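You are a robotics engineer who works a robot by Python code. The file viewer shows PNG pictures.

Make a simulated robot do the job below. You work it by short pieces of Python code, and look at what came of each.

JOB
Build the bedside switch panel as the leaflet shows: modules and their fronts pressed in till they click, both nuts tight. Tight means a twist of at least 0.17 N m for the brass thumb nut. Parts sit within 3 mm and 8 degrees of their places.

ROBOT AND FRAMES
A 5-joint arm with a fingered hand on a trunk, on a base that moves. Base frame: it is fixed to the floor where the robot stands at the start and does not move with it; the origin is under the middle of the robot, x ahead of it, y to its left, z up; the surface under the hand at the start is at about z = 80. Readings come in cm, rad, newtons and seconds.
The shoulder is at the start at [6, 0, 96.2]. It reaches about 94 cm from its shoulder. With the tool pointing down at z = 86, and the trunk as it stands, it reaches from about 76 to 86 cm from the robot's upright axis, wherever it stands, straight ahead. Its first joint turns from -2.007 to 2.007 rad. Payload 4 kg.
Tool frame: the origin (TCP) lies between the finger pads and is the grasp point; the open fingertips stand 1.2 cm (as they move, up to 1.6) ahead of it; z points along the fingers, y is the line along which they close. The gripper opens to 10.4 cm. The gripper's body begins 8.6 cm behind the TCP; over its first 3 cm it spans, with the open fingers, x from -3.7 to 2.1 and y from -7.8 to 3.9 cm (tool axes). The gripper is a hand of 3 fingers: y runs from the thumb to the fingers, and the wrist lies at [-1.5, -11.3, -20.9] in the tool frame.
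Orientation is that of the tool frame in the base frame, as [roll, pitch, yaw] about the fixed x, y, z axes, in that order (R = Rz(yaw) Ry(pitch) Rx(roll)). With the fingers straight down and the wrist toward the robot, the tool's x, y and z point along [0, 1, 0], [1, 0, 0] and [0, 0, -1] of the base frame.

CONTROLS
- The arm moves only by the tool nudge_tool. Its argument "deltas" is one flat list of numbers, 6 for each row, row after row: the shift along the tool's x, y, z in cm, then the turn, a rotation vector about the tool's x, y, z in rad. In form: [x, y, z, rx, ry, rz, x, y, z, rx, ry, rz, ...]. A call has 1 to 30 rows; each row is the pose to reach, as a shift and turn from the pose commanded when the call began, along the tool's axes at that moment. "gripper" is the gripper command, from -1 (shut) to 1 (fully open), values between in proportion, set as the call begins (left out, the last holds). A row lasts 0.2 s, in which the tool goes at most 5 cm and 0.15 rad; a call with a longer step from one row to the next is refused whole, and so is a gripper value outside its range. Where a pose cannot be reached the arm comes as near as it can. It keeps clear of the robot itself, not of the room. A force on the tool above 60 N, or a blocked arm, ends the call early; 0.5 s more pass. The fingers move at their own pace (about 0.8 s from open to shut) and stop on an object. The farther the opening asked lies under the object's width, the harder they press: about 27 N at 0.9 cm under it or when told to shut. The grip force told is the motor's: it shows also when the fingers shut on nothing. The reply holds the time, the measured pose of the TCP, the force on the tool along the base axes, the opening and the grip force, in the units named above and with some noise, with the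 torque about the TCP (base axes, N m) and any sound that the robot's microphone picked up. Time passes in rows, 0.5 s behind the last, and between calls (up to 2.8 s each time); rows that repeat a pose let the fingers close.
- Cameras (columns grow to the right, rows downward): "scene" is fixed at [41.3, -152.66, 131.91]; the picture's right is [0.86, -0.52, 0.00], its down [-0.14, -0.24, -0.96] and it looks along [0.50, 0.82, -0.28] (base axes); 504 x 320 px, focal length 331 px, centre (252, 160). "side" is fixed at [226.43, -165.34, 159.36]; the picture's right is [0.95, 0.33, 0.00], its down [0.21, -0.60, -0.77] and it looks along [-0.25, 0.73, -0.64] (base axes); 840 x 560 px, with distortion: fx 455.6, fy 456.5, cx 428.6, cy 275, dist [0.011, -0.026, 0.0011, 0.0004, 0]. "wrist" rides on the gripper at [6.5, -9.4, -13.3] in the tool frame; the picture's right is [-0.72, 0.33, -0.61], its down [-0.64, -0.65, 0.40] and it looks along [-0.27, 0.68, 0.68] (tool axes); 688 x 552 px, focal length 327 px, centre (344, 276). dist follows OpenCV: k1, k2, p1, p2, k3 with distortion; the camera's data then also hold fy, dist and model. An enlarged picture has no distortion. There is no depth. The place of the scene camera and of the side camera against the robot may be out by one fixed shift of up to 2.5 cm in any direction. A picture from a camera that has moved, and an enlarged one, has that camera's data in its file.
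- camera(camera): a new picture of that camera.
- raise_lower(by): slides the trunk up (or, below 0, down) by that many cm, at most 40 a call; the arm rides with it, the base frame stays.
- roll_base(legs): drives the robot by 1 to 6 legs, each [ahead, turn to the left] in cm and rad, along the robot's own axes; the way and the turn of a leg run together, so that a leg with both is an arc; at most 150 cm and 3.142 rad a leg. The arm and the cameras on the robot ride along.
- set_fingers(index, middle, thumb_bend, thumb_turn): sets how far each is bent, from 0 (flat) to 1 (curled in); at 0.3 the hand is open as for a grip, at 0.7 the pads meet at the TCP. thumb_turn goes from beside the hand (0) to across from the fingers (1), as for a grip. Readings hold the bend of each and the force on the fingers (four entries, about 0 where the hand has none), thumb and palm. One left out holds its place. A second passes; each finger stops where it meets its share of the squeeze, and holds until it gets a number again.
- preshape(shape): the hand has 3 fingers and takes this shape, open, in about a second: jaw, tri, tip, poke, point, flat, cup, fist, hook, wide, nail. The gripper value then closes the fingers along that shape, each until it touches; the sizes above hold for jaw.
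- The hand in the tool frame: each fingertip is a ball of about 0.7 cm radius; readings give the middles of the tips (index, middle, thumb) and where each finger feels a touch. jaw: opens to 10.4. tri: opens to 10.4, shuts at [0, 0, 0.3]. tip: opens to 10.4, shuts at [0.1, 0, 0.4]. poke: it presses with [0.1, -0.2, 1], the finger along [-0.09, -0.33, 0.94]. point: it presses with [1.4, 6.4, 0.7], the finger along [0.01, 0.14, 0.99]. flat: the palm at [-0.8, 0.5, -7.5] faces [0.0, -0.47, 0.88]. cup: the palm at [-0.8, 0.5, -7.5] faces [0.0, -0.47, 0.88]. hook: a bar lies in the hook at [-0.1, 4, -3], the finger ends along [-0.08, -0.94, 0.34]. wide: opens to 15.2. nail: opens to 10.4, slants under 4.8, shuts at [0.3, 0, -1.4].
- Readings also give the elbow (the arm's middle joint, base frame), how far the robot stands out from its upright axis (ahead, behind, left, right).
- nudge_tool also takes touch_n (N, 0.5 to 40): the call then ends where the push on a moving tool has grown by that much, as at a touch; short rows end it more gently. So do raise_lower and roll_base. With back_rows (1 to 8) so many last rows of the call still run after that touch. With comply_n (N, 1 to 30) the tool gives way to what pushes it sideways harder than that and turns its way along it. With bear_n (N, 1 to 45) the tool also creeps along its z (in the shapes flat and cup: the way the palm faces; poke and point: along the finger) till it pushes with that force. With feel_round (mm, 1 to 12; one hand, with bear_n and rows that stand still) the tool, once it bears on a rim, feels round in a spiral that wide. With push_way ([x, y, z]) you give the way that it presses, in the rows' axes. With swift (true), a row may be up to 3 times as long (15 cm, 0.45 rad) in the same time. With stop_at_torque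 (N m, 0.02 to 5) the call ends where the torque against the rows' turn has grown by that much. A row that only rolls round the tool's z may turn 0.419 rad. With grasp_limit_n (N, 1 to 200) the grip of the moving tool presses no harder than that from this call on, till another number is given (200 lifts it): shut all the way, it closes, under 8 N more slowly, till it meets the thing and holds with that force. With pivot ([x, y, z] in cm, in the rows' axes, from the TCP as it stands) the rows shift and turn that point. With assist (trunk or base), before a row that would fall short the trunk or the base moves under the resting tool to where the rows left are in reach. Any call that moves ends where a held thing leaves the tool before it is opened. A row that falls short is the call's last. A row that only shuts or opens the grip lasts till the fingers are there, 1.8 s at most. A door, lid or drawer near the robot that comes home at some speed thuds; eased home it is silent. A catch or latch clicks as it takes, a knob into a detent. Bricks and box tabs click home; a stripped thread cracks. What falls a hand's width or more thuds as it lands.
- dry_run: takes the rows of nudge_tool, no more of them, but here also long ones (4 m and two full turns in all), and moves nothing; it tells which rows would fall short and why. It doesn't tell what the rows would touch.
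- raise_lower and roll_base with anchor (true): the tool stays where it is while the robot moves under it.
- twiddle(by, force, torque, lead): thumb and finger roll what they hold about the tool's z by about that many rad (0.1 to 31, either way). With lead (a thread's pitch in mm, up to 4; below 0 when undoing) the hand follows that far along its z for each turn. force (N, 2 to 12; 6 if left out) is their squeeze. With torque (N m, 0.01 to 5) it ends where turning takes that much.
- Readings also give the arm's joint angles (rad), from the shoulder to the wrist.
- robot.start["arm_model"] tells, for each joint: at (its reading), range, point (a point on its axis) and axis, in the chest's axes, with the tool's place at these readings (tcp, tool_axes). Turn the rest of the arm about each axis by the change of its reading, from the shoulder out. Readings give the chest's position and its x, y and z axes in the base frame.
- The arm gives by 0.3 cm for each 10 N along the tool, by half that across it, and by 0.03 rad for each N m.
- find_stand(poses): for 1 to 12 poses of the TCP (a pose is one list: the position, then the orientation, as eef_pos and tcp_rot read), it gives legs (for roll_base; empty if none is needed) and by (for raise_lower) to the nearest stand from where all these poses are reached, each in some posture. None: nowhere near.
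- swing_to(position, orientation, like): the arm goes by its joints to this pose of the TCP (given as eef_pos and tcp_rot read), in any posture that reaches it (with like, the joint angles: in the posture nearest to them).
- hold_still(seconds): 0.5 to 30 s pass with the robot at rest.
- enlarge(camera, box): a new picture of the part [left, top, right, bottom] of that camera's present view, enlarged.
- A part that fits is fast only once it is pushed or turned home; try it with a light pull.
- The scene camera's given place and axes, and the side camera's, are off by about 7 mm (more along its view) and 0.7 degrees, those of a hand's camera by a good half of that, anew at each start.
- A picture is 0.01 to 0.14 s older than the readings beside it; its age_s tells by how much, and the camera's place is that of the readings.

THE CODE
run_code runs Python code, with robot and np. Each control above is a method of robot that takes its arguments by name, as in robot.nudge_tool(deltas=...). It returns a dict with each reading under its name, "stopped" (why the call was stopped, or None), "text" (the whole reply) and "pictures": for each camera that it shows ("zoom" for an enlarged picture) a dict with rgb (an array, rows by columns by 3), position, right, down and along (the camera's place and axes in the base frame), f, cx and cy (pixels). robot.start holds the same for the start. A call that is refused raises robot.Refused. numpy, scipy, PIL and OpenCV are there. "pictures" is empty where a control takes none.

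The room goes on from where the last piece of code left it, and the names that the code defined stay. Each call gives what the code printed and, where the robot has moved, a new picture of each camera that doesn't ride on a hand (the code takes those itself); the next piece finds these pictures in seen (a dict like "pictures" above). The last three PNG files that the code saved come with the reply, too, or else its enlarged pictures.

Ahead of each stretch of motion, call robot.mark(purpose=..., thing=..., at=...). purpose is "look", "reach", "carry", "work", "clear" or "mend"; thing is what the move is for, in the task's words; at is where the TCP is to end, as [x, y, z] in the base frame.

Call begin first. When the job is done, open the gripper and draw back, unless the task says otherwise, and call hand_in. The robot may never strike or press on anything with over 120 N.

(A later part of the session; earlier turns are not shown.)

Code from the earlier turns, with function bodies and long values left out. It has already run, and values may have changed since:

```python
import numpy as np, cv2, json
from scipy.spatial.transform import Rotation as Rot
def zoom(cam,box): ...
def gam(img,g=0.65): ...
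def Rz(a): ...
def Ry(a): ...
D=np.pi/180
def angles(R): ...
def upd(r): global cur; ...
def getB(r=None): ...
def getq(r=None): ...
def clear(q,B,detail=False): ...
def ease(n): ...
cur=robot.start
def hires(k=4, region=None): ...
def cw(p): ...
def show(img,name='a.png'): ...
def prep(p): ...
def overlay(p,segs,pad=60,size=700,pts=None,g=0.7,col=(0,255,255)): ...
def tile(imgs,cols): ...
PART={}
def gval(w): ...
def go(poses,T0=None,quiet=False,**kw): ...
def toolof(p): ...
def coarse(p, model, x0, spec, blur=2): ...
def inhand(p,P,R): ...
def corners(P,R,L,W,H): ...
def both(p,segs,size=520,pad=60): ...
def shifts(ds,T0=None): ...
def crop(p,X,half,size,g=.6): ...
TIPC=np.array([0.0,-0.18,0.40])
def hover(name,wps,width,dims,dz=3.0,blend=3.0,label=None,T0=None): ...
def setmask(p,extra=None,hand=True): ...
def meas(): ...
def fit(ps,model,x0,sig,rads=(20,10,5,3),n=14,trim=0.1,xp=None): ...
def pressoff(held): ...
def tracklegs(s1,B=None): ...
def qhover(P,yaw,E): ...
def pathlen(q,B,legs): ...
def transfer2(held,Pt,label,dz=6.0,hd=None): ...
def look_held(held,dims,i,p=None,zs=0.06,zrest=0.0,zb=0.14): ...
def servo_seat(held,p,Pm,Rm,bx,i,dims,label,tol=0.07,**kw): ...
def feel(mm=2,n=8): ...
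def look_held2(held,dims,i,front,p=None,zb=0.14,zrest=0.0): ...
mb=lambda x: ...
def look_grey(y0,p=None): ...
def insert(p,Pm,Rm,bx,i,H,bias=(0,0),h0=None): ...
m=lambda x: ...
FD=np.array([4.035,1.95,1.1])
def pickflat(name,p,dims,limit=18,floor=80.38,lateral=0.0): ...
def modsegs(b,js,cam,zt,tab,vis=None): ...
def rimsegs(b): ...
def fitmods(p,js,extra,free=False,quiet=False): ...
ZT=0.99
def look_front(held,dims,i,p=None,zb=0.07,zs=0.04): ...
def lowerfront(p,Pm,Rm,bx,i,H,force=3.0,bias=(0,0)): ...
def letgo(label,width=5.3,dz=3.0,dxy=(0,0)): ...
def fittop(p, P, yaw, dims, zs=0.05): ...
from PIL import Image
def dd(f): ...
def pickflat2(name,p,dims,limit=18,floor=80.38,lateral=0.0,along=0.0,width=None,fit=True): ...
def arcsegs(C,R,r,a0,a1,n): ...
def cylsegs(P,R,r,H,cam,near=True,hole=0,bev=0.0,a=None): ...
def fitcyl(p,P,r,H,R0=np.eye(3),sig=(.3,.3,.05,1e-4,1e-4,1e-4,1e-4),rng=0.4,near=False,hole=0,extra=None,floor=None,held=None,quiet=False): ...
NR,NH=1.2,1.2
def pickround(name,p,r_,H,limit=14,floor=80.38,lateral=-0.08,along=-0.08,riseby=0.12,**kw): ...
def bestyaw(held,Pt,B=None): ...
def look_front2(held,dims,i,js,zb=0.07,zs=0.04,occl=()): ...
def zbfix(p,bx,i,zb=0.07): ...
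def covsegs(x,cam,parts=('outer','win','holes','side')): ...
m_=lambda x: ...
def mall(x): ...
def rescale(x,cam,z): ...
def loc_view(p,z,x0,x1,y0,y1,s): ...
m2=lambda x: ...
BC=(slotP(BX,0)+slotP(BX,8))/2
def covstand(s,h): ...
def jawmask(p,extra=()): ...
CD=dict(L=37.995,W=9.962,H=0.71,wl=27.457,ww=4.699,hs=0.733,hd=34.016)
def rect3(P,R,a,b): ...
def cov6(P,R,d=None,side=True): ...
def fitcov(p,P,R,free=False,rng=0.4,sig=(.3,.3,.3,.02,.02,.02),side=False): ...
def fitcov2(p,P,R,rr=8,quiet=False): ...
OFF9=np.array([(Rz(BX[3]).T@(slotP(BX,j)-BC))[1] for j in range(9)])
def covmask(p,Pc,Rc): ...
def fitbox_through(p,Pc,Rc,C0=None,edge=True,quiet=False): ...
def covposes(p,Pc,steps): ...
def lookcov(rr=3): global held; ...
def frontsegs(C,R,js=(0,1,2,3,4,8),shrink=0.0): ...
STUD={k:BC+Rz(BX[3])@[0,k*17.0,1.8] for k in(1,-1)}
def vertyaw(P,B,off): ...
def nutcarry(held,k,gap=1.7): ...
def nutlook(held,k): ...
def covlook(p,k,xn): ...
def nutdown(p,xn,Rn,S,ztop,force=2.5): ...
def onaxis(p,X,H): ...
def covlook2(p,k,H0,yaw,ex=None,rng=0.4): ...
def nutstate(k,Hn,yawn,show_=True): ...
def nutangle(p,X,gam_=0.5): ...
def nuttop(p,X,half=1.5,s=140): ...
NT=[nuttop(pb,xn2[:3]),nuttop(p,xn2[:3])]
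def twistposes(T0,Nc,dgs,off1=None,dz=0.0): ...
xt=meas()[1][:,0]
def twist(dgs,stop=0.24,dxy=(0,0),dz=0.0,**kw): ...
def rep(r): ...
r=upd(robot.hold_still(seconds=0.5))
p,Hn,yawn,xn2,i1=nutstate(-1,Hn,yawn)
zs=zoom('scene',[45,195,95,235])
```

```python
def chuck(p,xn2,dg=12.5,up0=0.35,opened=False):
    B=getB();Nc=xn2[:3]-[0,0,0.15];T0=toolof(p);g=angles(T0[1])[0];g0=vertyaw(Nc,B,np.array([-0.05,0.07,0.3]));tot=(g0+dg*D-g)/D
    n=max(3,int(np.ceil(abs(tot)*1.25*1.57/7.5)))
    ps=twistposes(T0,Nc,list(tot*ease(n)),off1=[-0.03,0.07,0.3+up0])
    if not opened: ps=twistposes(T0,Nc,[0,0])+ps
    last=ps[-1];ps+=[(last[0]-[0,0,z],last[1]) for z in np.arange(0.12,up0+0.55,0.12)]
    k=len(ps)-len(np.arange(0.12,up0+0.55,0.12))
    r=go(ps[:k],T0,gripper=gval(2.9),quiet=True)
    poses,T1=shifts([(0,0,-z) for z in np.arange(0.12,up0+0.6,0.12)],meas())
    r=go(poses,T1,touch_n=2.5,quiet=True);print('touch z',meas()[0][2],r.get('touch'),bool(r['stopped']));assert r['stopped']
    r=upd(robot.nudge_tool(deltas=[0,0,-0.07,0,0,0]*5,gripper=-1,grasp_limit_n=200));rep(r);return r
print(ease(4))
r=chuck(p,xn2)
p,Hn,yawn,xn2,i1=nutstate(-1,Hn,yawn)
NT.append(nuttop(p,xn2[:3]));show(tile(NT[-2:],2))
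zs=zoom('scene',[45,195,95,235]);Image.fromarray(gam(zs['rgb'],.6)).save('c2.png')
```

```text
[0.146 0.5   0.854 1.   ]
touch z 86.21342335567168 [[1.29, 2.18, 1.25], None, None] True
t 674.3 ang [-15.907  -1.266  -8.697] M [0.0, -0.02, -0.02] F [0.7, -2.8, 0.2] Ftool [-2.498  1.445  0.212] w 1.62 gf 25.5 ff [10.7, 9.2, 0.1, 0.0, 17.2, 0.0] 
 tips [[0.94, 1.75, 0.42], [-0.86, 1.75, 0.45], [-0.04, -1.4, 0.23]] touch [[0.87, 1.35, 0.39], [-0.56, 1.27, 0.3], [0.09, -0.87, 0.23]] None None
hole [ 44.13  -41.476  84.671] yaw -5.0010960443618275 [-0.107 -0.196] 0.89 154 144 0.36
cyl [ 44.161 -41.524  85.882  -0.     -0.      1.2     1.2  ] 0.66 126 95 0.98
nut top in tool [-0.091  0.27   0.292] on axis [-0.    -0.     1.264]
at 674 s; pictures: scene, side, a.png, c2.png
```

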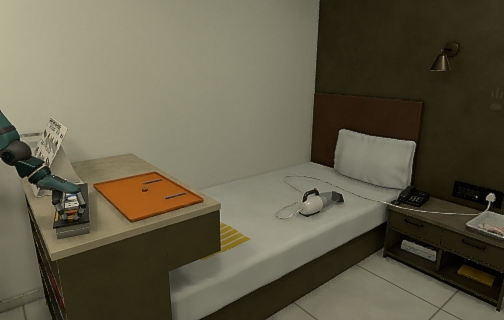

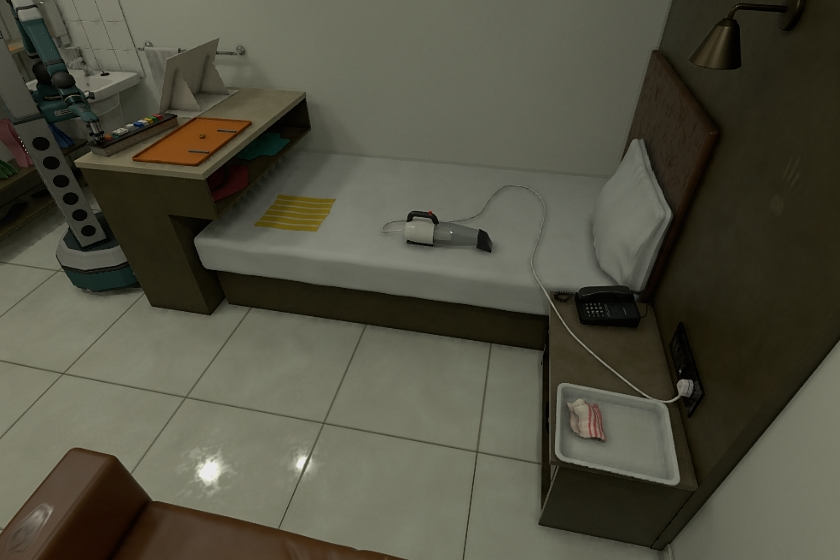

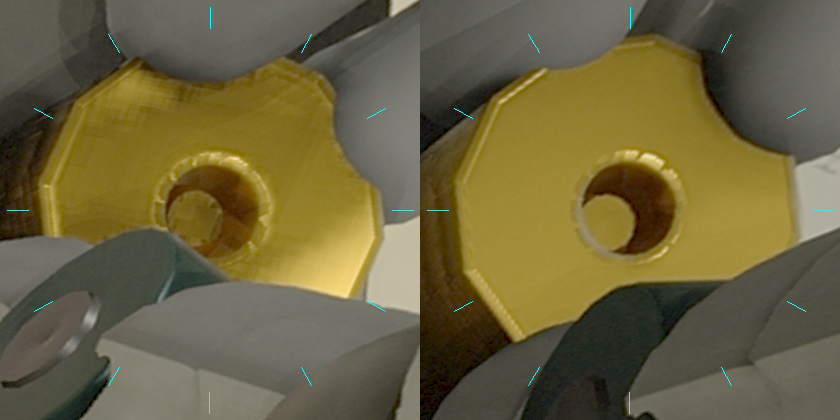

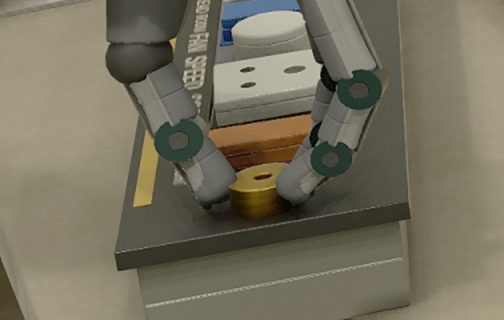

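```python
def twist2(total,stop,off,dz=0.0,step=2.0,dxy=(0,0),reads=2):
    T0=meas();Nc=T0[0]+T0[1]@np.array(off);n=int(round(total/step));ps=twistposes(T0,Nc,list(-total*np.arange(1,n+1)/n))
    ps=[(X+np.array([0,0,dz])*min(1,(i+1)/(0.6*n))+np.array([dxy[0],dxy[1],0])*(i+1)/n,R_) for i,(X,R_) in enumerate(ps)]
    r=go(ps,T0,stop_at_torque=stop,quiet=True);rep(r);M=[r['moment']]
    for k in range(reads):
        r2=upd(robot.hold_still(seconds=0.5));M.append(r2['moment'])
    print('moments',M,'mean',np.mean(M,0),r2['finger forces'],r2.get('touch'),r2.get('mean force'));return r
r=twist2(20,0.2,[-0.05,0.22,0.35],dz=-0.16)
p,Hn,yawn,xn2,i1=nutstate(-1,Hn,yawn)
NT.append(nuttop(p,xn2[:3]));show(tile(NT[-2:],2))
zs=zoom('scene',[45,195,95,235]);Image.fromarray(gam(zs['rgb'],.6)).save('c2.png')
```

```text
t 677.2 ang [-29.174  -0.952   0.932] M [-0.05, 0.01, 0.19] F [1.9, 1.5, 0.9] Ftool [ 2.25   0.943 -0.848] w 1.7 gf 27.1 ff [11.4, 13.1, 0.0, 0.0, 21.1, 0.0] 
 tips [[0.92, 1.51, 0.31], [-1.02, 1.55, 0.25], [0.56, -1.18, 0.21]] touch [[0.74, 1.07, 0.3], [-0.74, 1.22, 0.29], [0.5, -0.85, 0.23]] None stopped in row 8: the torque grew by the amount asked; the commanded pose is now the measured one
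moments [[-0.05, 0.01, 0.19], [-0.04, 0.05, 0.12], [-0.07, 0.07, 0.12]] mean [-0.053  0.043  0.143] [10.7, 14.5, 0.1, 0.1, 22.9, 0.0] [[0.74, 1.08, 0.27], [-0.79, 1.27, 0.31], [0.39, -0.81, 0.2]] [2.05, 2.33, 0.12]
hole [ 44.011 -41.258  84.713] yaw -5.100058211840536 [0.175 0.451] 0.89 162 146 0.4
cyl [ 44.068 -41.273  85.918  -0.     -0.      1.2     1.2  ] 0.51 85 58 0.83
nut top in tool [-0.199  0.124  0.069] on axis [0.039 0.02  1.249]
at 678 s; pictures: scene, side, a.png, c2.png
```

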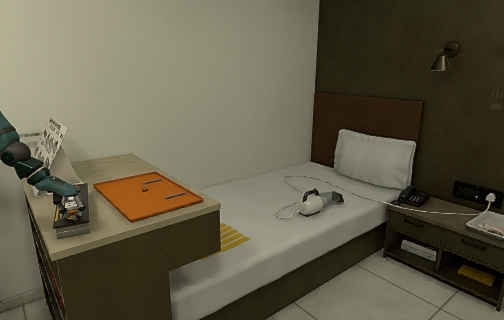

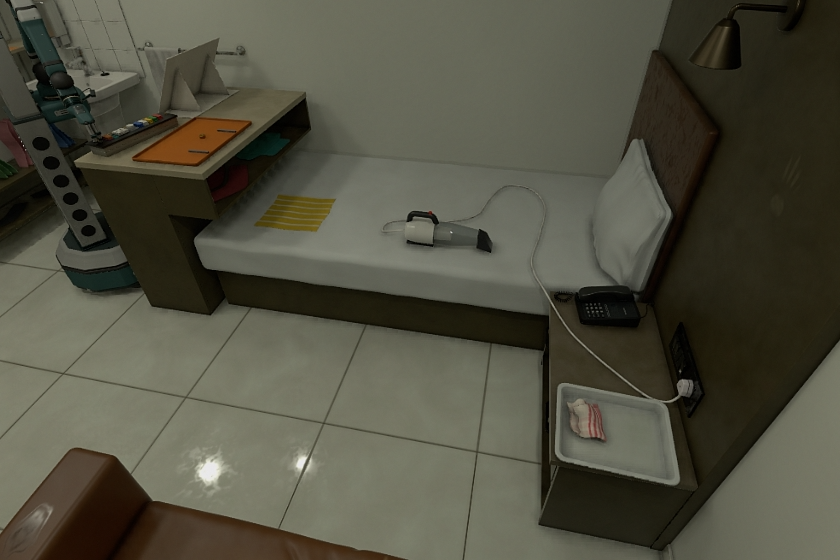

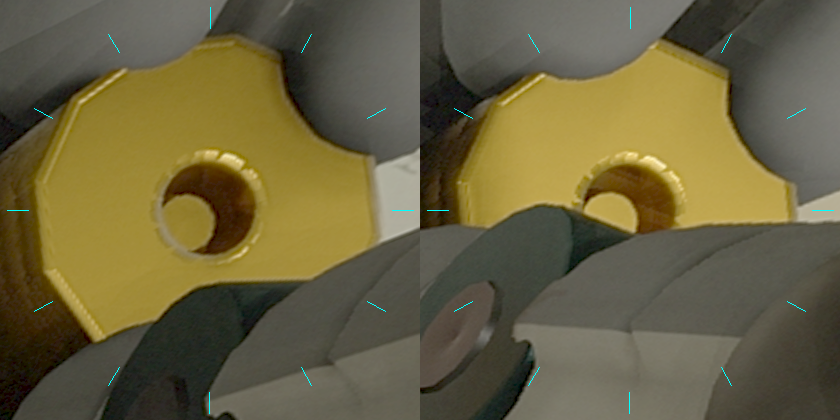

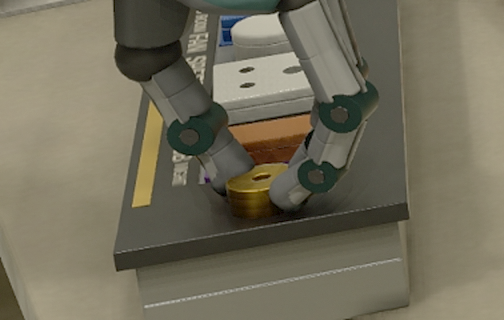

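```python
HM,YM=Hn.copy(),yawn
letgo('brass thumb nut',3.4,3.0)
pchk=hires(4,[60,170,520,552]);Hn,yawn,sc_=covlook2(pchk,-1,Hn,yawn,rng=0.5);HM,YM=Hn.copy(),yawn
STUD[1]=Hn+Rz(yawn)@[0,34,0];STUD[1][2]=85.8;print(STUD[1],'centre moved',Hn+Rz(yawn)@[0,17,0]-BC)
pt=PART['nut1'];pt['yaw']=vertyaw(pt['p'],getB(),TIPC)
robot.mark(purpose='reach',thing='brass thumb nut',at=list(pt['p']))
r=upd(robot.preshape(shape='tip'))
p=hover('nut1',[lambda w,t:(np.array([64,-23.5,88.2]),0.3*w[1]+0.7*t[1],0.0)],3.0,[2.4,2.4,1.2],dz=2.8,blend=4,label='brass thumb nut')
xn,sn=fitcyl(p,pt['p'],NR,NH,sig=(.3,.3,.08,1e-4,1e-4,1e-4,1e-4),rng=0.6,near=True,hole=0.33)
show(tile([overlay(cw(p),sn,120,450),crop(pchk,Hn+[0,1.5,0.6],330,450,.55)],2));print(cur['fingertips'])
```

```text
hole [ 44.016 -41.499  84.866] yaw -5.151041823427881 [-0.488  0.3  ] 0.95 163 153 0.39
[47.068 -7.636 85.8  ] centre moved [-0.998 -1.28   0.994]
t 685.0 P [ 73.42 -15.46  84.45] ang [3.163 0.149 0.057] F [0.1, 0.3, -0.6] M [0.04, 0.0, 0.0] w 3.02 gf 0.2 stop None {"joints allow a turn about the tool's z of": [0.0, 0.0], 'stops so far': 2}
cyl [ 72.834 -15.277  81.555   0.      0.      1.2     1.2  ] 0.89 142 100 0.96
[[-0.04, 2.19, 0.42], [-0.89, -0.34, -4.73], [-0.04, -2.3, 0.24]]
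at 685 s; pictures: scene, side, a.png
```

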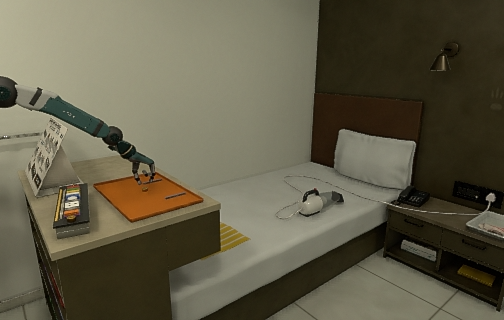

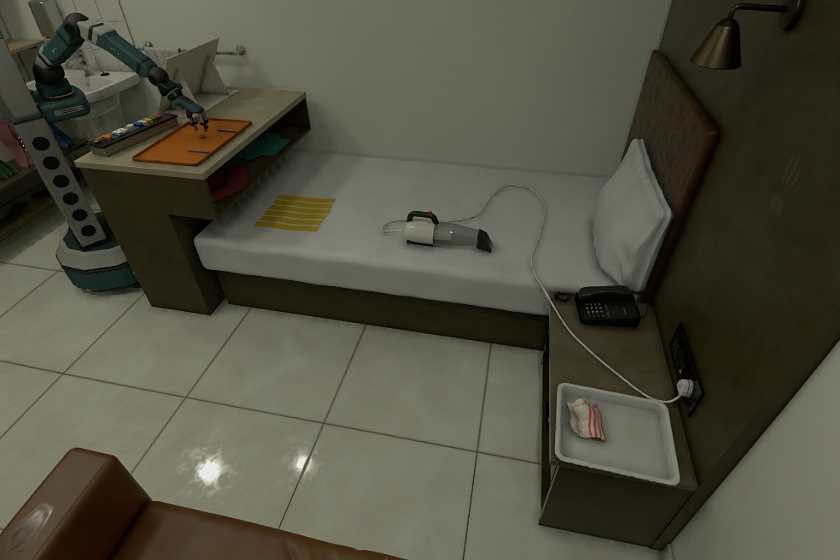

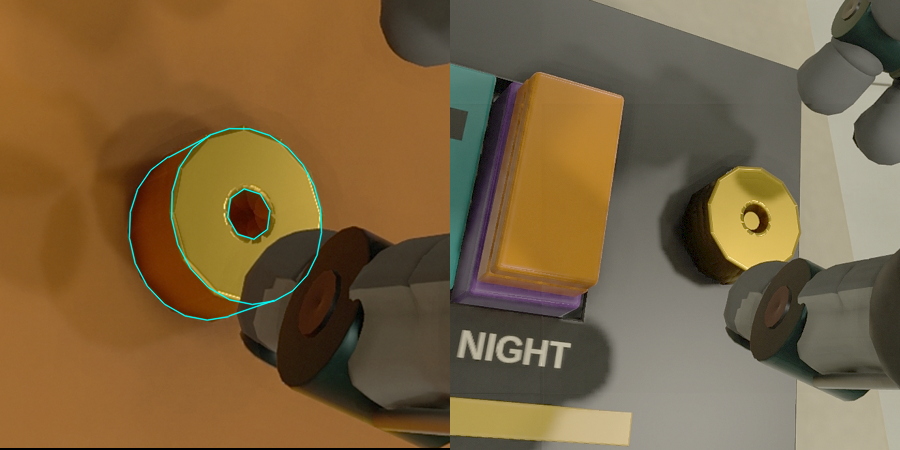

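```python
pt['p']=xn[:3].copy()
held,im0=pickround('nut1',p,NR,NH,limit=10,lateral=0.02,along=-0.12,riseby=0.03,near=True,hole=0.33)
assert 1.6<cur['width']<2.3
r=nutcarry(held,1)
p,xn,Rn,sn=nutlook(held,1)
ex=[corners(xn[:3]+[0,0,.1],Rz(a),2.5,2.5,1.4) for a in(0,.52,1.05)]
print('clear',clear(getq(),getB()))
Image.fromarray(cv2.resize(gam(p['rgb'][640:2208,200:2100],.6),None,fx=.5,fy=.5,interpolation=cv2.INTER_AREA)).save('c0.png');show(tile([im0,overlay(cw(p),sn,60,400)],2))
```

```text
touch at 81.61 True [[0.31, 2.38, 1.15], None, None] 3.06
w 2.18 [-0.7, -0.3, 0.2] [[0.17, 1.15, 0.45], None, [-0.12, -1.2, 0.26]] [[0.06, 1.59, 0.39], [-0.88, -0.27, -5.36], [-0.07, -1.84, 0.22]]
cyl [ 72.949 -15.421  81.484   0.      0.      1.2     1.2  ] 0.75 129 92 0.91
in hand [-0.005 -0.048  0.108] [-0.005 -0.125  0.305]
t 693.2 P [46.82 -7.42 88.75] ang [15.31   0.034  0.057] F [-0.4, -0.7, -0.3] M [0.01, 0.03, -0.01] w 2.11 gf 10.2 stop None {'mean force': [0.0, -0.19, 0.03], 'touch': [[0.16, 1.26, 0.46], None, [-0.15, -1.12, 0.35]], "joints allow a turn about the tool's z of": [0.0, 0.0], 'stops so far': 2}
cyl [46.933 -7.412 88.761  0.014 -0.016  1.2    1.2  ] 0.73 130 98 0.91
nut in hand [ 0.075 -0.047  0.024] axis [-0.014 -0.015  1.   ] [[-0.04, 1.7, 0.38], [-0.95, -0.19, -5.95], [0.05, -1.73, 0.21]]
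clear 6.361150084271102
at 693 s; pictures: scene, side, c0.png, a.png
```

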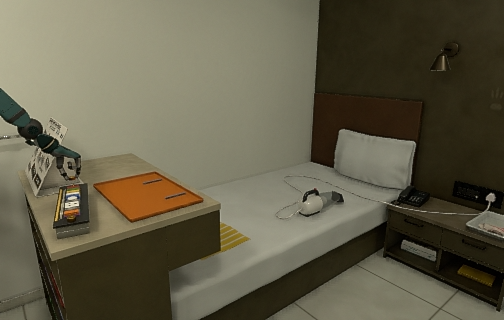

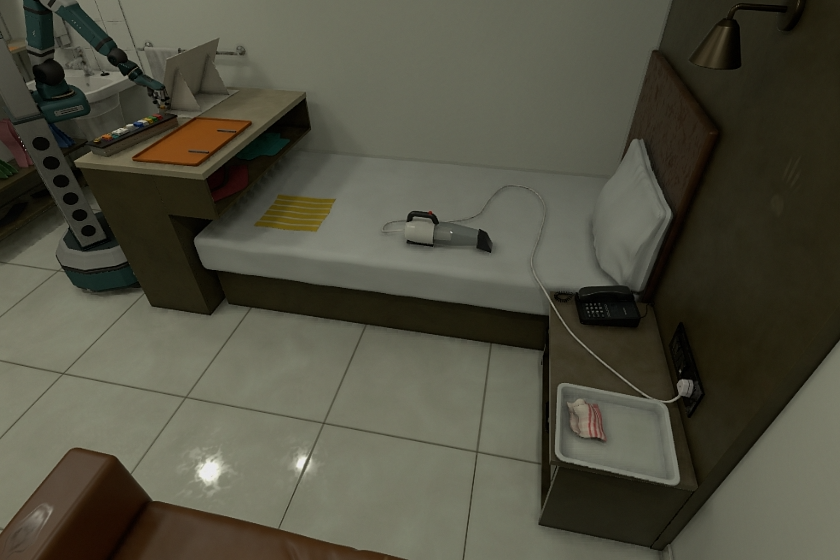

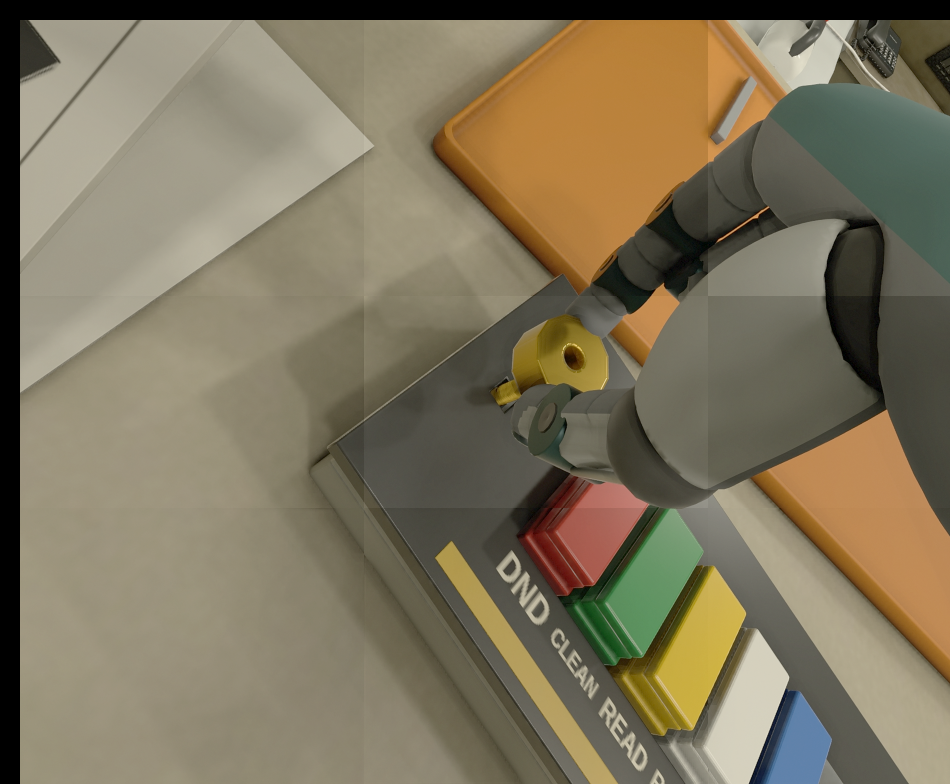

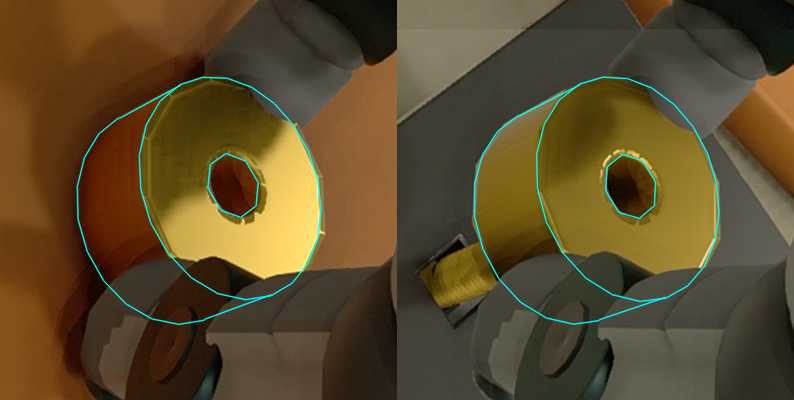

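```python
def covlook3(p,H0,yaw,ex=None,rng=0.4,hole=False):
    q=cw(p);prep(p);p['held']=False;setmask(p,ex);R0=Rz(yaw);k=1
    def m(x):
        R=Rot.from_rotvec(x[3:6]).as_matrix()@R0;H=np.array(x[:3]);L=CD['L']/2-17.0;W=CD['W']/2
        s=[(H+R@[W,L,0],H+R@[-W,L,0]),(H+R@[W,L,0],H+R@[W,-16,0]),(H+R@[-W,L,0],H+R@[-W,-12,0])]
        if hole:s+=rect3(H,R,CD['hs'],CD['hs'])
        for j in (1,2):
            c_=H+R@[0,-17+OFF9[j],ZT+FD[2]-CD['H']];a,b=FD[0]/2,FD[1]/2
            s+=[(c_+R@[a,-b,0],c_+R@[a,b,0]),(c_+R@[-a,-b,0],c_+R@[a,-b,0])]
        return s
    x,sc=coarse(q,m,np.r_[H0,0,0,0],{0:(rng,0.04),1:(rng,0.04),2:(0.3,0.1)})
    x,inf=fit(q,m,x,np.array([.3,.3,.3,.004,.004,.02]),rads=(8,5,3),n=24,trim=0.06)
    print('hole',x[:3],'yaw',(yaw+x[5])/D,x[3:5]/D,round(sc,2),inf['n'],inf['inl'],inf['med'])
    return x[:3],yaw+x[5],m(x)
H1,y1,sc_=covlook3(p,np.array([47.07,-7.6,84.76]),YM,ex,hole=False)
xs,ss=fitcyl(p,H1+[0,0,0.97],0.3,1.0,sig=(.1,.1,1e-4,1e-4,1e-4,1e-4,1e-4),rng=0.1,extra=ex,held=True)
hs_=rect3(H1,Rz(y1),CD['hs'],CD['hs'])
Image.fromarray(overlay(cw(p),sn+sc_+hs_,10,900)).save('c0.png');show(both(p,ss+hs_,450,50))
print('nut bottom',xn[:3]-Rn[:,2]*NH)
```

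```text
hole [47.192 -7.659 84.618] yaw -5.046080190373616 [ 0.158 -0.234] 0.84 127 126 0.2
cyl [47.102 -7.602 85.588 -0.     0.     0.3    1.   ] 0.79 5 5 0.03
nut bottom [46.95  -7.394 87.561]
at 693 s; pictures: c0.png, a.png
```

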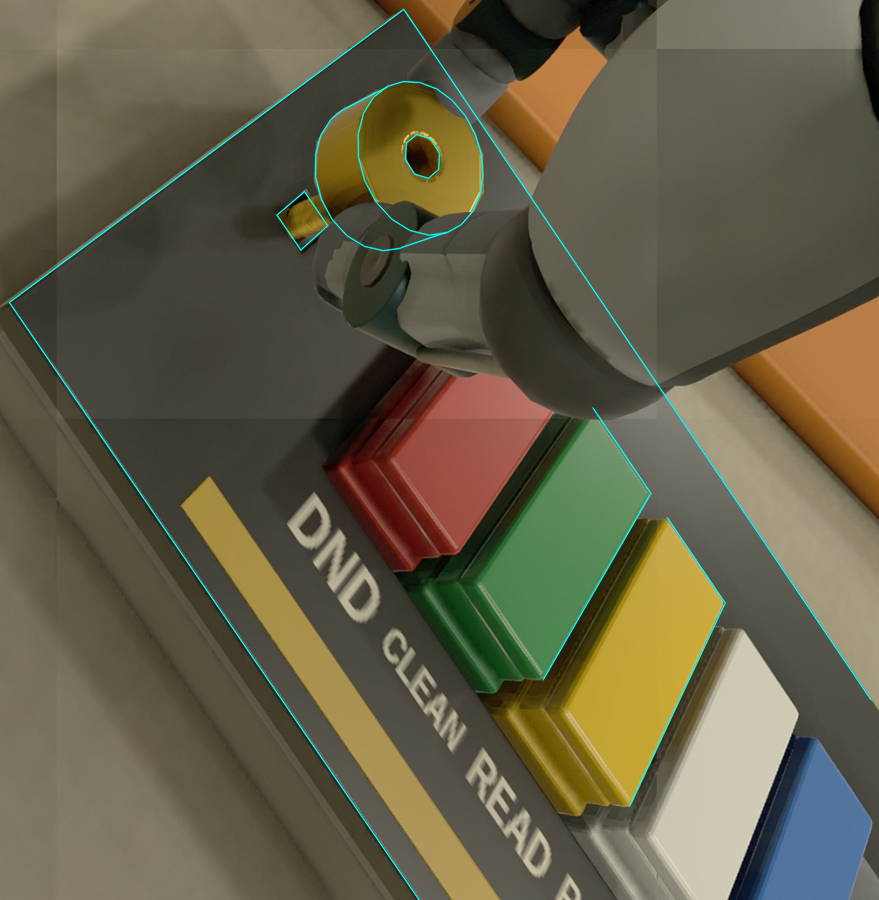

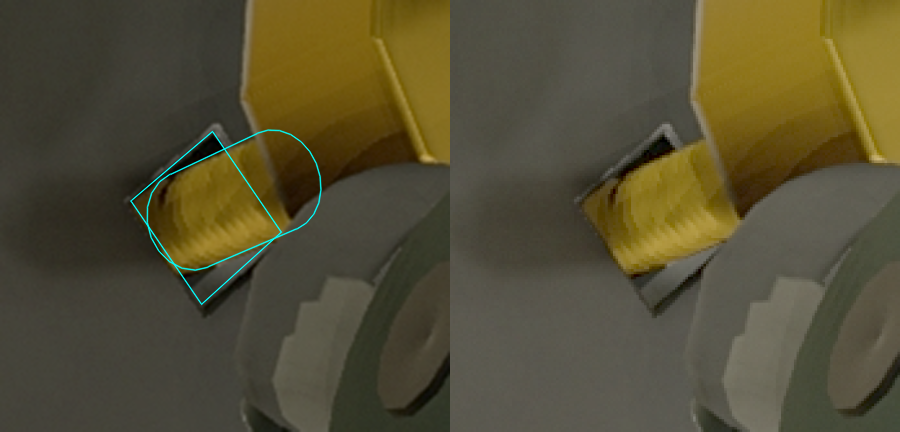

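```python
def nutdown(p,xn,Rn,S,ztop,force=2.5):
    T0=toolof(p);Pb=xn[:3]-Rn[:,2]*NH;gap=Pb[2]-ztop;dxy=np.array(S[:2])-Pb[:2];print('gap',gap,'shift',dxy)
    ds=[(dxy[0]*.6,dxy[1]*.6,-0.2),(dxy[0],dxy[1],-0.7),(dxy[0],dxy[1],-(gap-0.45))]+[(dxy[0],dxy[1],-(gap+z)) for z in np.arange(-0.25,1.15,0.12)]
    poses,T0=shifts(ds,T0)
    robot.mark(purpose='work',thing='brass thumb nut',at=list(poses[-4][0]))
    return go(poses,T0,touch_n=force)
held=inhand(p,xn[:3],Rn)
r=nutdown(p,xn,Rn,[47.165,-7.65],85.69)
def nutstate1(H1,y1,z=1.2):
    p=hires(4,[60,170,520,552])
    H1,y1,sc_=covlook3(p,H1,y1,[corners(H1+[0,0,z+.1],Rz(a),2.5,2.5,1.4) for a in(0,.52,1.05)],rng=0.5)
    xn2,sn=fitcyl(p,H1+[0,0,z],NR,NH,sig=(.1,.1,.01,1e-4,1e-4,1e-4,1e-4),rng=0.3,near=True,hole=0.33)
    P,R=toolof(p);o=onaxis(p,xn2[:3],H1);print('nut top in tool',R.T@(H1+o-P),'on axis',o)
    return p,H1,y1,H1+o,both(p,sn,400,60)
p,H1,y1,Nt,im=nutstate1(H1,y1,1.65);show(im)
zs=zoom('scene',[50,160,100,200]);Image.fromarray(gam(zs['rgb'],.6)).save('c2.png')
```

```text
gap 1.870942482860471 shift [ 0.215 -0.256]
t 695.6 P [47.2  -7.75 86.98] ang [15.195  0.034 -0.229] F [-1.6, 0.3, 0.2] M [0.01, -0.01, -0.03] w 2.08 gf 9.6 stop stopped in row 9: the force on the tool changed by as much as was asked; the commanded pose now lies on the row's line, as far along as the tool got {'touch': [[0.16, 1.23, 0.41], None, [-0.2, -1.1, 0.31]], "joints allow a turn about the tool's z of": [0.0, 0.0], 'stops so far': 2, 'stopped in row 9': "the force on the tool changed by as much as was asked; the commanded pose now lies on the row's line, as far along as the tool got"}
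hole [47.229 -7.63  84.577] yaw -5.121921837954998 [-0.007  0.215] 0.84 153 135 0.25
cyl [46.94  -7.695 86.229 -0.    -0.     1.2    1.2  ] 0.42 69 41 1.07
nut top in tool [ 0.05  -0.128  1.026] on axis [-0.054 -0.15   1.338]
at 696 s; pictures: scene, side, a.png, c2.png
```

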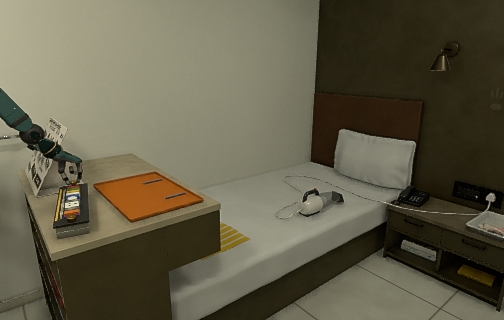

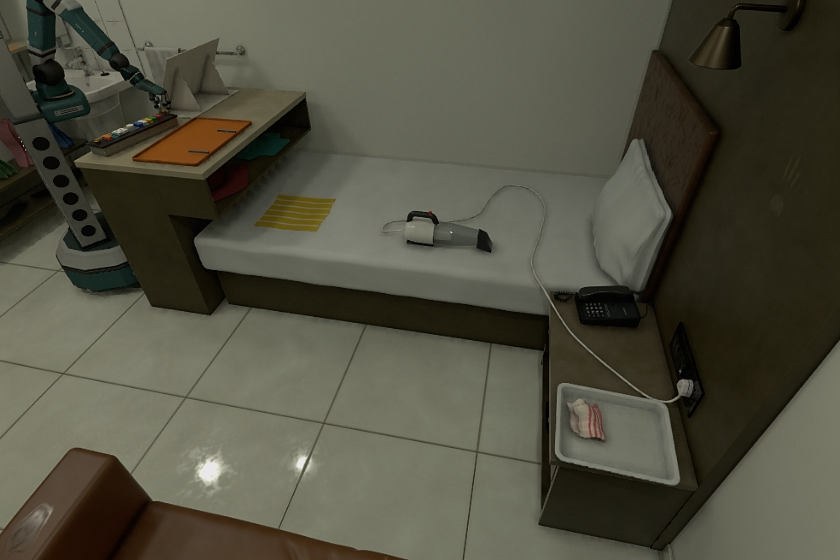

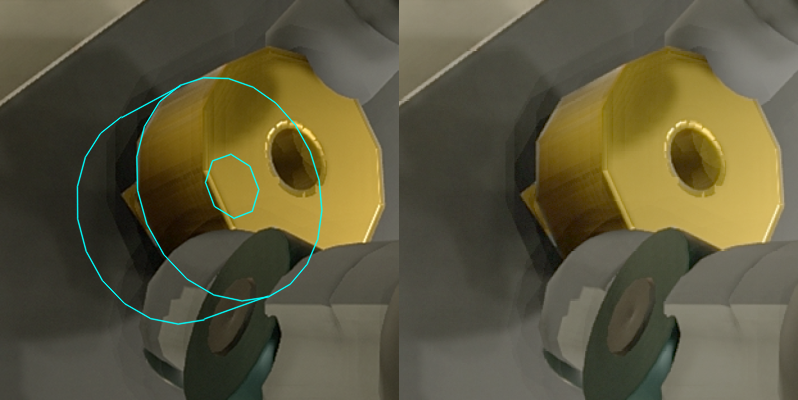

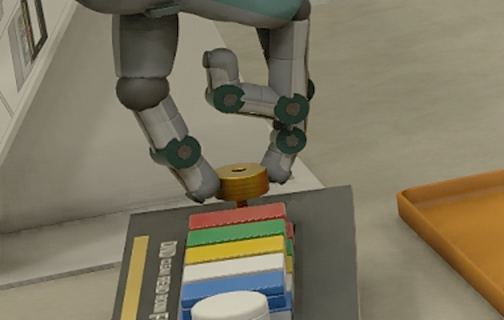

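```python
p,xn,Rn,sn=nutlook(held,1)
ex=[corners(xn[:3]+[0,0,.1],Rz(a),2.5,2.5,1.4) for a in(0,.52,1.05)]
H1,y1,sc_=covlook3(p,H1,y1,ex)
Pb=xn[:3]-Rn[:,2]*NH;print('nut bottom against hole',Pb-H1,'if at stud top',onaxis(p,Pb,H1))
cam=np.array(cw(p)['position']);d=Pb-cam
for zt in (1.0,1.07,1.15):print(zt,cam+d*((H1[2]+zt-cam[2])/d[2])-H1)
show(both(p,sn+rect3(H1,Rz(y1),CD['hs'],CD['hs']),450,50))
```

```text
cyl [47.218 -7.799 87.01  -0.003  0.026  1.2    1.2  ] 0.74 133 97 0.88
nut in hand [ 0.019 -0.093 -0.069] axis [ 0.013 -0.008  1.   ] [[-0.04, 1.7, 0.38], [-0.95, -0.19, -5.95], [-0.18, -1.69, 0.17]]
hole [47.229 -7.628 84.591] yaw -5.1011222735618915 [0.067 0.076] 0.85 132 127 0.25
nut bottom against hole [-0.027 -0.161  1.218] if at stud top [-0.054 -0.151  1.255]
1.0 [ 0.137 -0.219  1.   ]
1.07 [ 0.084 -0.201  1.07 ]
1.15 [ 0.025 -0.179  1.15 ]
at 696 s; pictures: a.png
```

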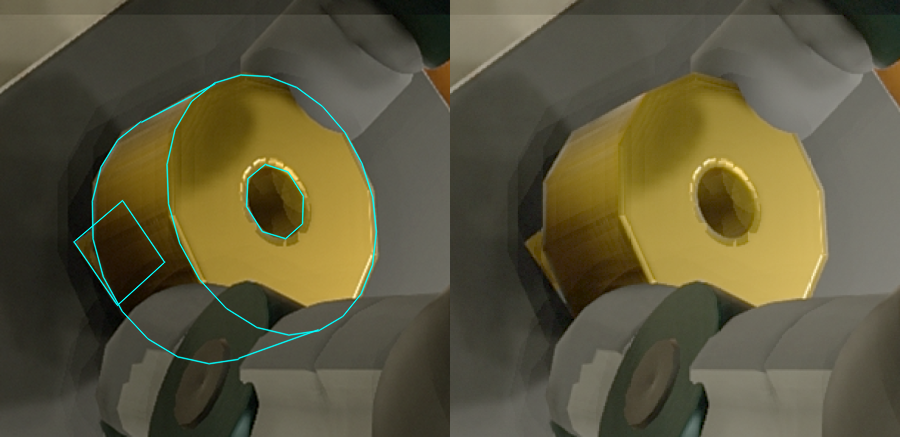

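```python
ds=[(-0.03,0.08,0.08),(-0.07,0.19,0.08),(-0.07,0.19,0.0)]+[(-0.07,0.19,-z) for z in np.arange(0.12,1.1,0.12)]
poses,T0=shifts(ds,toolof(p))
r=go(poses,T0,touch_n=2.5)
held=inhand(p,xn[:3]+[0.05,-0.02,-0.06],Rn)
p,xn,Rn,sn=nutlook(held,1)
ex=[corners(xn[:3]+[0,0,.1],Rz(a),2.5,2.5,1.4) for a in(0,.52,1.05)]
H1,y1,sc_=covlook3(p,H1,y1,ex)
Pb=xn[:3]-Rn[:,2]*NH;print('nut bottom against hole',Pb-H1,'on axis',onaxis(p,Pb,H1))
show(both(p,sn+rect3(H1,Rz(y1),CD['hs'],CD['hs']),450,50))
```

```text
t 697.3 P [47.11 -7.69 86.83] ang [15.195  0.034 -0.115] F [0.2, 0.0, -0.8] M [-0.01, -0.04, 0.0] w 2.07 gf 10.2 stop stopped in row 6: the force on the tool changed by as much as was asked; the commanded pose now lies on the row's line, as far along as the tool got {'touch': [[0.12, 1.3, 0.41], None, [-0.01, -1.1, 0.31]], "joints allow a turn about the tool's z of": [0.0, 0.0], 'stops so far': 2, 'stopped in row 6': "the force on the tool changed by as much as was asked; the commanded pose now lies on the row's line, as far along as the tool got"}
cyl [47.007 -7.636 86.958  0.008  0.002  1.2    1.2  ] 0.74 131 103 0.72
nut in hand [ 0.125 -0.106 -0.1  ] axis [ 0.014 -0.017  1.   ] [[-0.04, 1.7, 0.38], [-0.95, -0.19, -5.95], [-0.01, -1.69, 0.18]]
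hole [47.206 -7.656 84.621] yaw -5.071023421733257 [-0.001  0.102] 0.84 131 122 0.2
nut bottom against hole [-0.216  0.04   1.138] on axis [-0.011 -0.031  0.863]
at 697 s; pictures: scene, side, a.png
```

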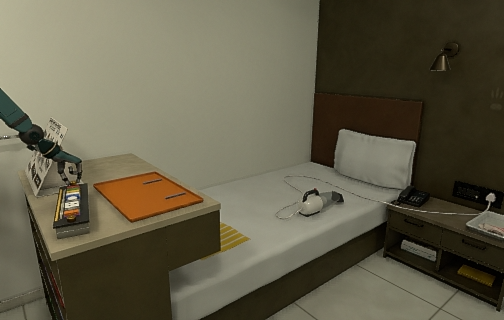

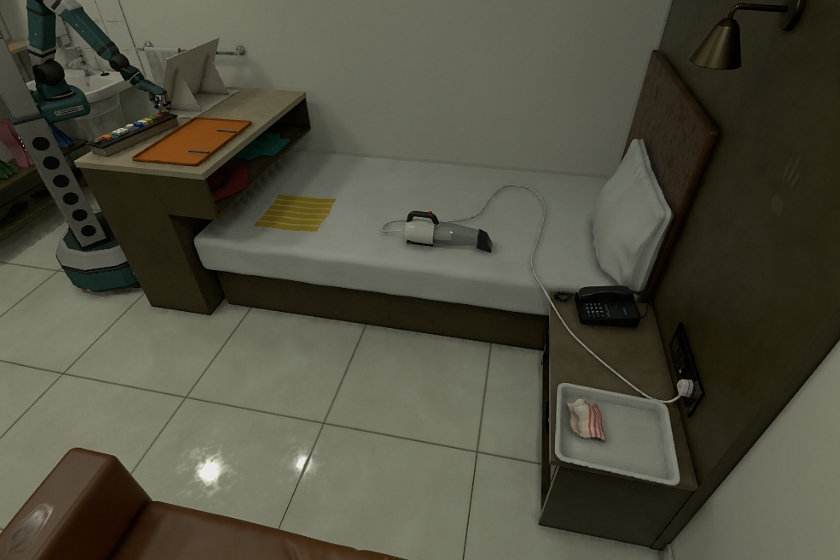

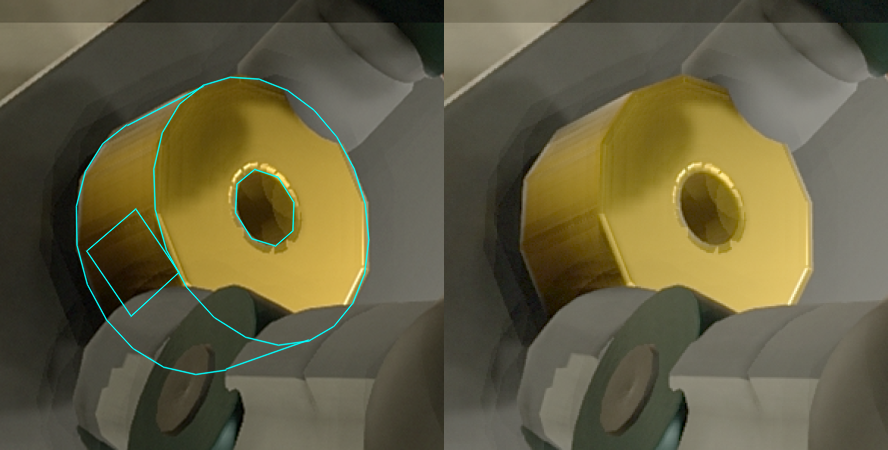

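```python
ds=[(0.04,0.015,-0.02)]+[(0.06,0.02,-z) for z in np.arange(0.12,0.9,0.11)]
poses,T0=shifts(ds,toolof(p))
r=go(poses,T0,touch_n=3.5)
held=(np.array([0.03,0.03,0.09]),held[1])
p,xn,Rn,sn=nutlook(held,1)
ex=[corners(xn[:3]+[0,0,.1],Rz(a),2.5,2.5,1.4) for a in(0,.52,1.05)]
H1,y1,sc_=covlook3(p,H1,y1,ex)
Pb=xn[:3]-Rn[:,2]*NH;print('nut bottom against hole',Pb-H1,'on axis',onaxis(p,Pb,H1))
show(both(p,sn+rect3(H1,Rz(y1),CD['hs'],CD['hs']),450,50))
```

```text
t 699.6 P [47.22 -7.62 86.27] ang [15.195  0.034 -0.115] F [0.4, 0.6, 1.6] M [0.0, 0.01, 0.01] w 2.23 gf 10.4 stop stopped in row 9: the force on the tool changed by as much as was asked; the commanded pose now lies on the row's line, as far along as the tool got {'touch': [[0.12, 1.24, 0.37], None, [-0.1, -1.2, 0.35]], "joints allow a turn about the tool's z of": [0.0, 0.0], 'stops so far': 2, 'stopped in row 9': "the force on the tool changed by as much as was asked; the commanded pose now lies on the row's line, as far along as the tool got"}
cyl [47.122 -7.591 86.38   0.007 -0.03   1.2    1.2  ] 0.74 128 96 0.83
nut in hand [ 0.036 -0.102 -0.032] axis [-0.019 -0.016  1.   ] [[0.04, 1.54, 0.36], [-0.95, -0.19, -5.95], [0.04, -1.76, 0.33]]
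hole [47.177 -7.634 84.623] yaw -5.174200253736091 [-0.07   0.123] 0.81 134 125 0.16
nut bottom against hole [-0.033  0.062  0.557] on axis [0.016 0.045 0.492]
at 700 s; pictures: scene, side, a.png
```

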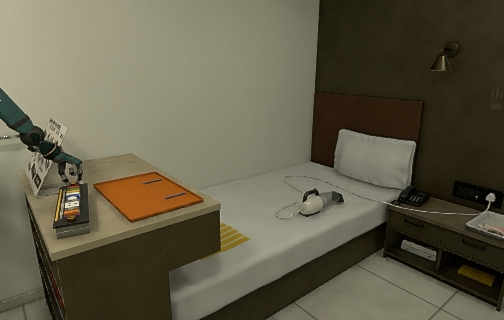

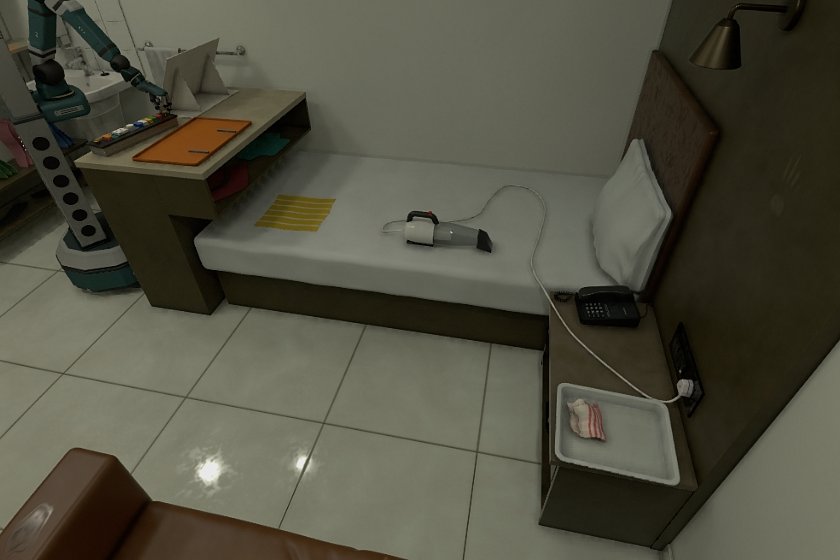

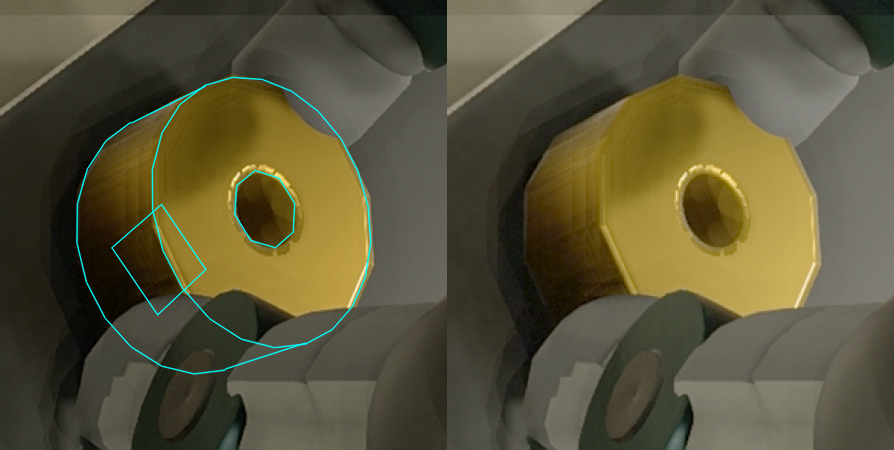

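```python
robot.mark(purpose='work',thing='brass thumb nut',at=[47.2,-7.63,86.08])
def tw(**kw):
    r=upd(robot.twiddle(**kw));print({k:v for k,v in r.items() if k not in('text','pictures','chest axes','chest position','stands out','elbow','trunk travel left (down, up)','robot x, y, heading','bend','joint angles','tcp_rot')});return r
r=tw(by=19,force=8,torque=0.07,lead=0.6)
p,H1,y1,Nt,im=nutstate1(H1,y1,1.33);show(tile([im,nuttop(p,Nt)],2))
```

```text
{'stopped': None, 'clock': 749.2, 'eef_pos': [47.4, -7.76, 86.19], 'contact_force': [-0.1, 0.1, 0.3], 'moment': [0.04, -0.02, 0.01], 'width': 2.79, 'grasp_force': 0.1, 'shape': 'tip', 'finger forces': [0.1, 0.1, 0.1, 0.0, 0.0, 0.1], 'fingertips': [[0.44, 2.15, 0.39], [-0.82, -0.34, -5.16], [-0.53, -2.04, 0.3]], 'stops so far': 2, 'fingers rolled': 18.972, 'strokes': 25}
hole [47.228 -7.663 84.581] yaw -5.106719311745997 [0.136 0.054] 0.81 153 131 0.28
cyl [47.191 -7.621 85.93  -0.    -0.     1.2    1.2  ] 0.88 156 98 1.11
nut top in tool [ 0.057 -0.083  0.253] on axis [0.009 0.026 1.291]
at 749 s; pictures: scene, side, a.png
```

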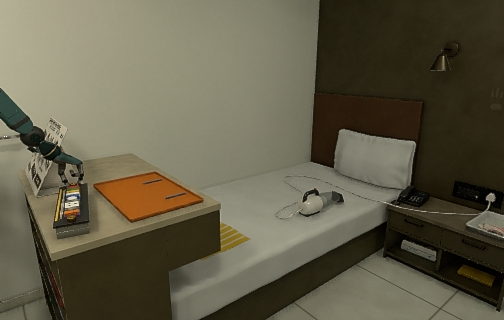

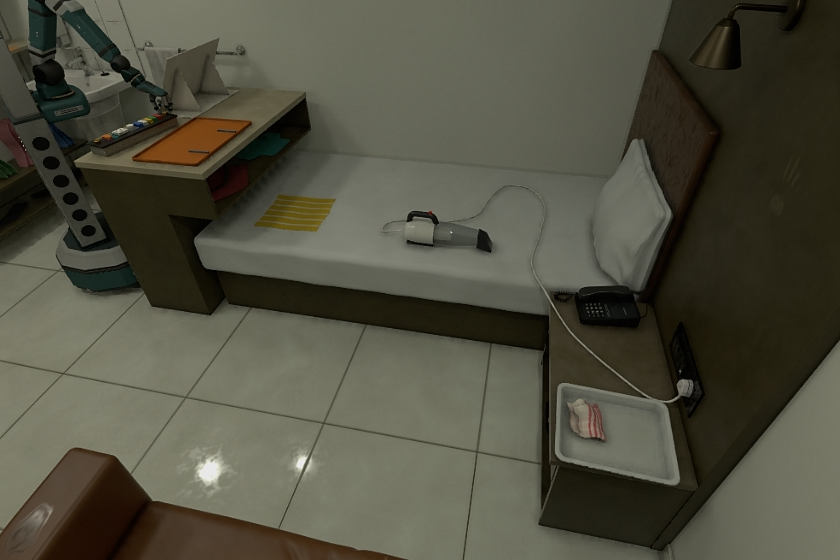

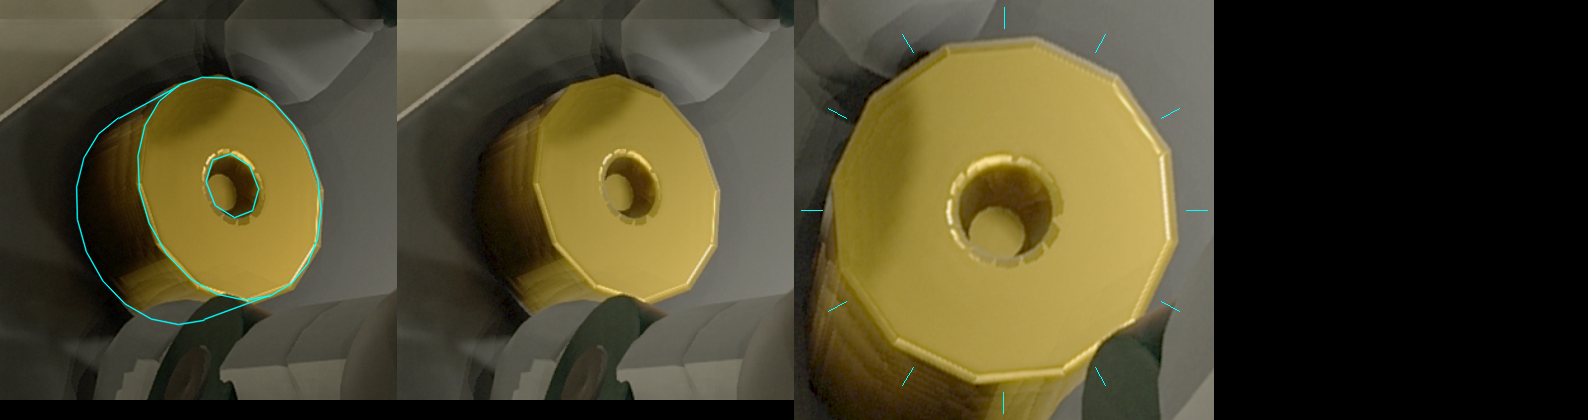

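```python
NT2=[nuttop(p,Nt)]
r=tw(by=4.2,force=10,torque=0.08,lead=2.0)
p,H1,y1,Nt,im=nutstate1(H1,y1,1.24);NT2.append(nuttop(p,Nt));show(tile(NT2[-2:],2))
```

```text
{'stopped': 'the twist at the wrist rose to the torque asked for', 'clock': 760.3, 'eef_pos': [47.21, -7.65, 86.1], 'contact_force': [0.3, -0.6, -0.1], 'mean force': [-0.7, -1.67, 0.26], 'moment': [0.01, 0.01, -0.02], 'width': 2.93, 'grasp_force': 0.1, 'shape': 'tip', 'finger forces': [0.0, 0.0, 0.1, 0.0, 0.0, 0.0], 'fingertips': [[0.07, 2.04, 0.38], [-0.82, -0.3, -5.04], [-0.16, -2.21, 0.22]], 'stops so far': 2, 'fingers rolled': 2.478, 'strokes': 4}
hole [46.82  -7.377 84.309] yaw -5.494345920256659 [ 0.023 -0.217] 0.36 25 13 1.27
cyl [46.511 -7.09  85.549 -0.    -0.     1.2    1.2  ] 0.31 58 33 1.35
nut top in tool [ 0.536 -0.336  0.867] on axis [0.055 0.168 0.748]
at 760 s; pictures: scene, side, a.png
```

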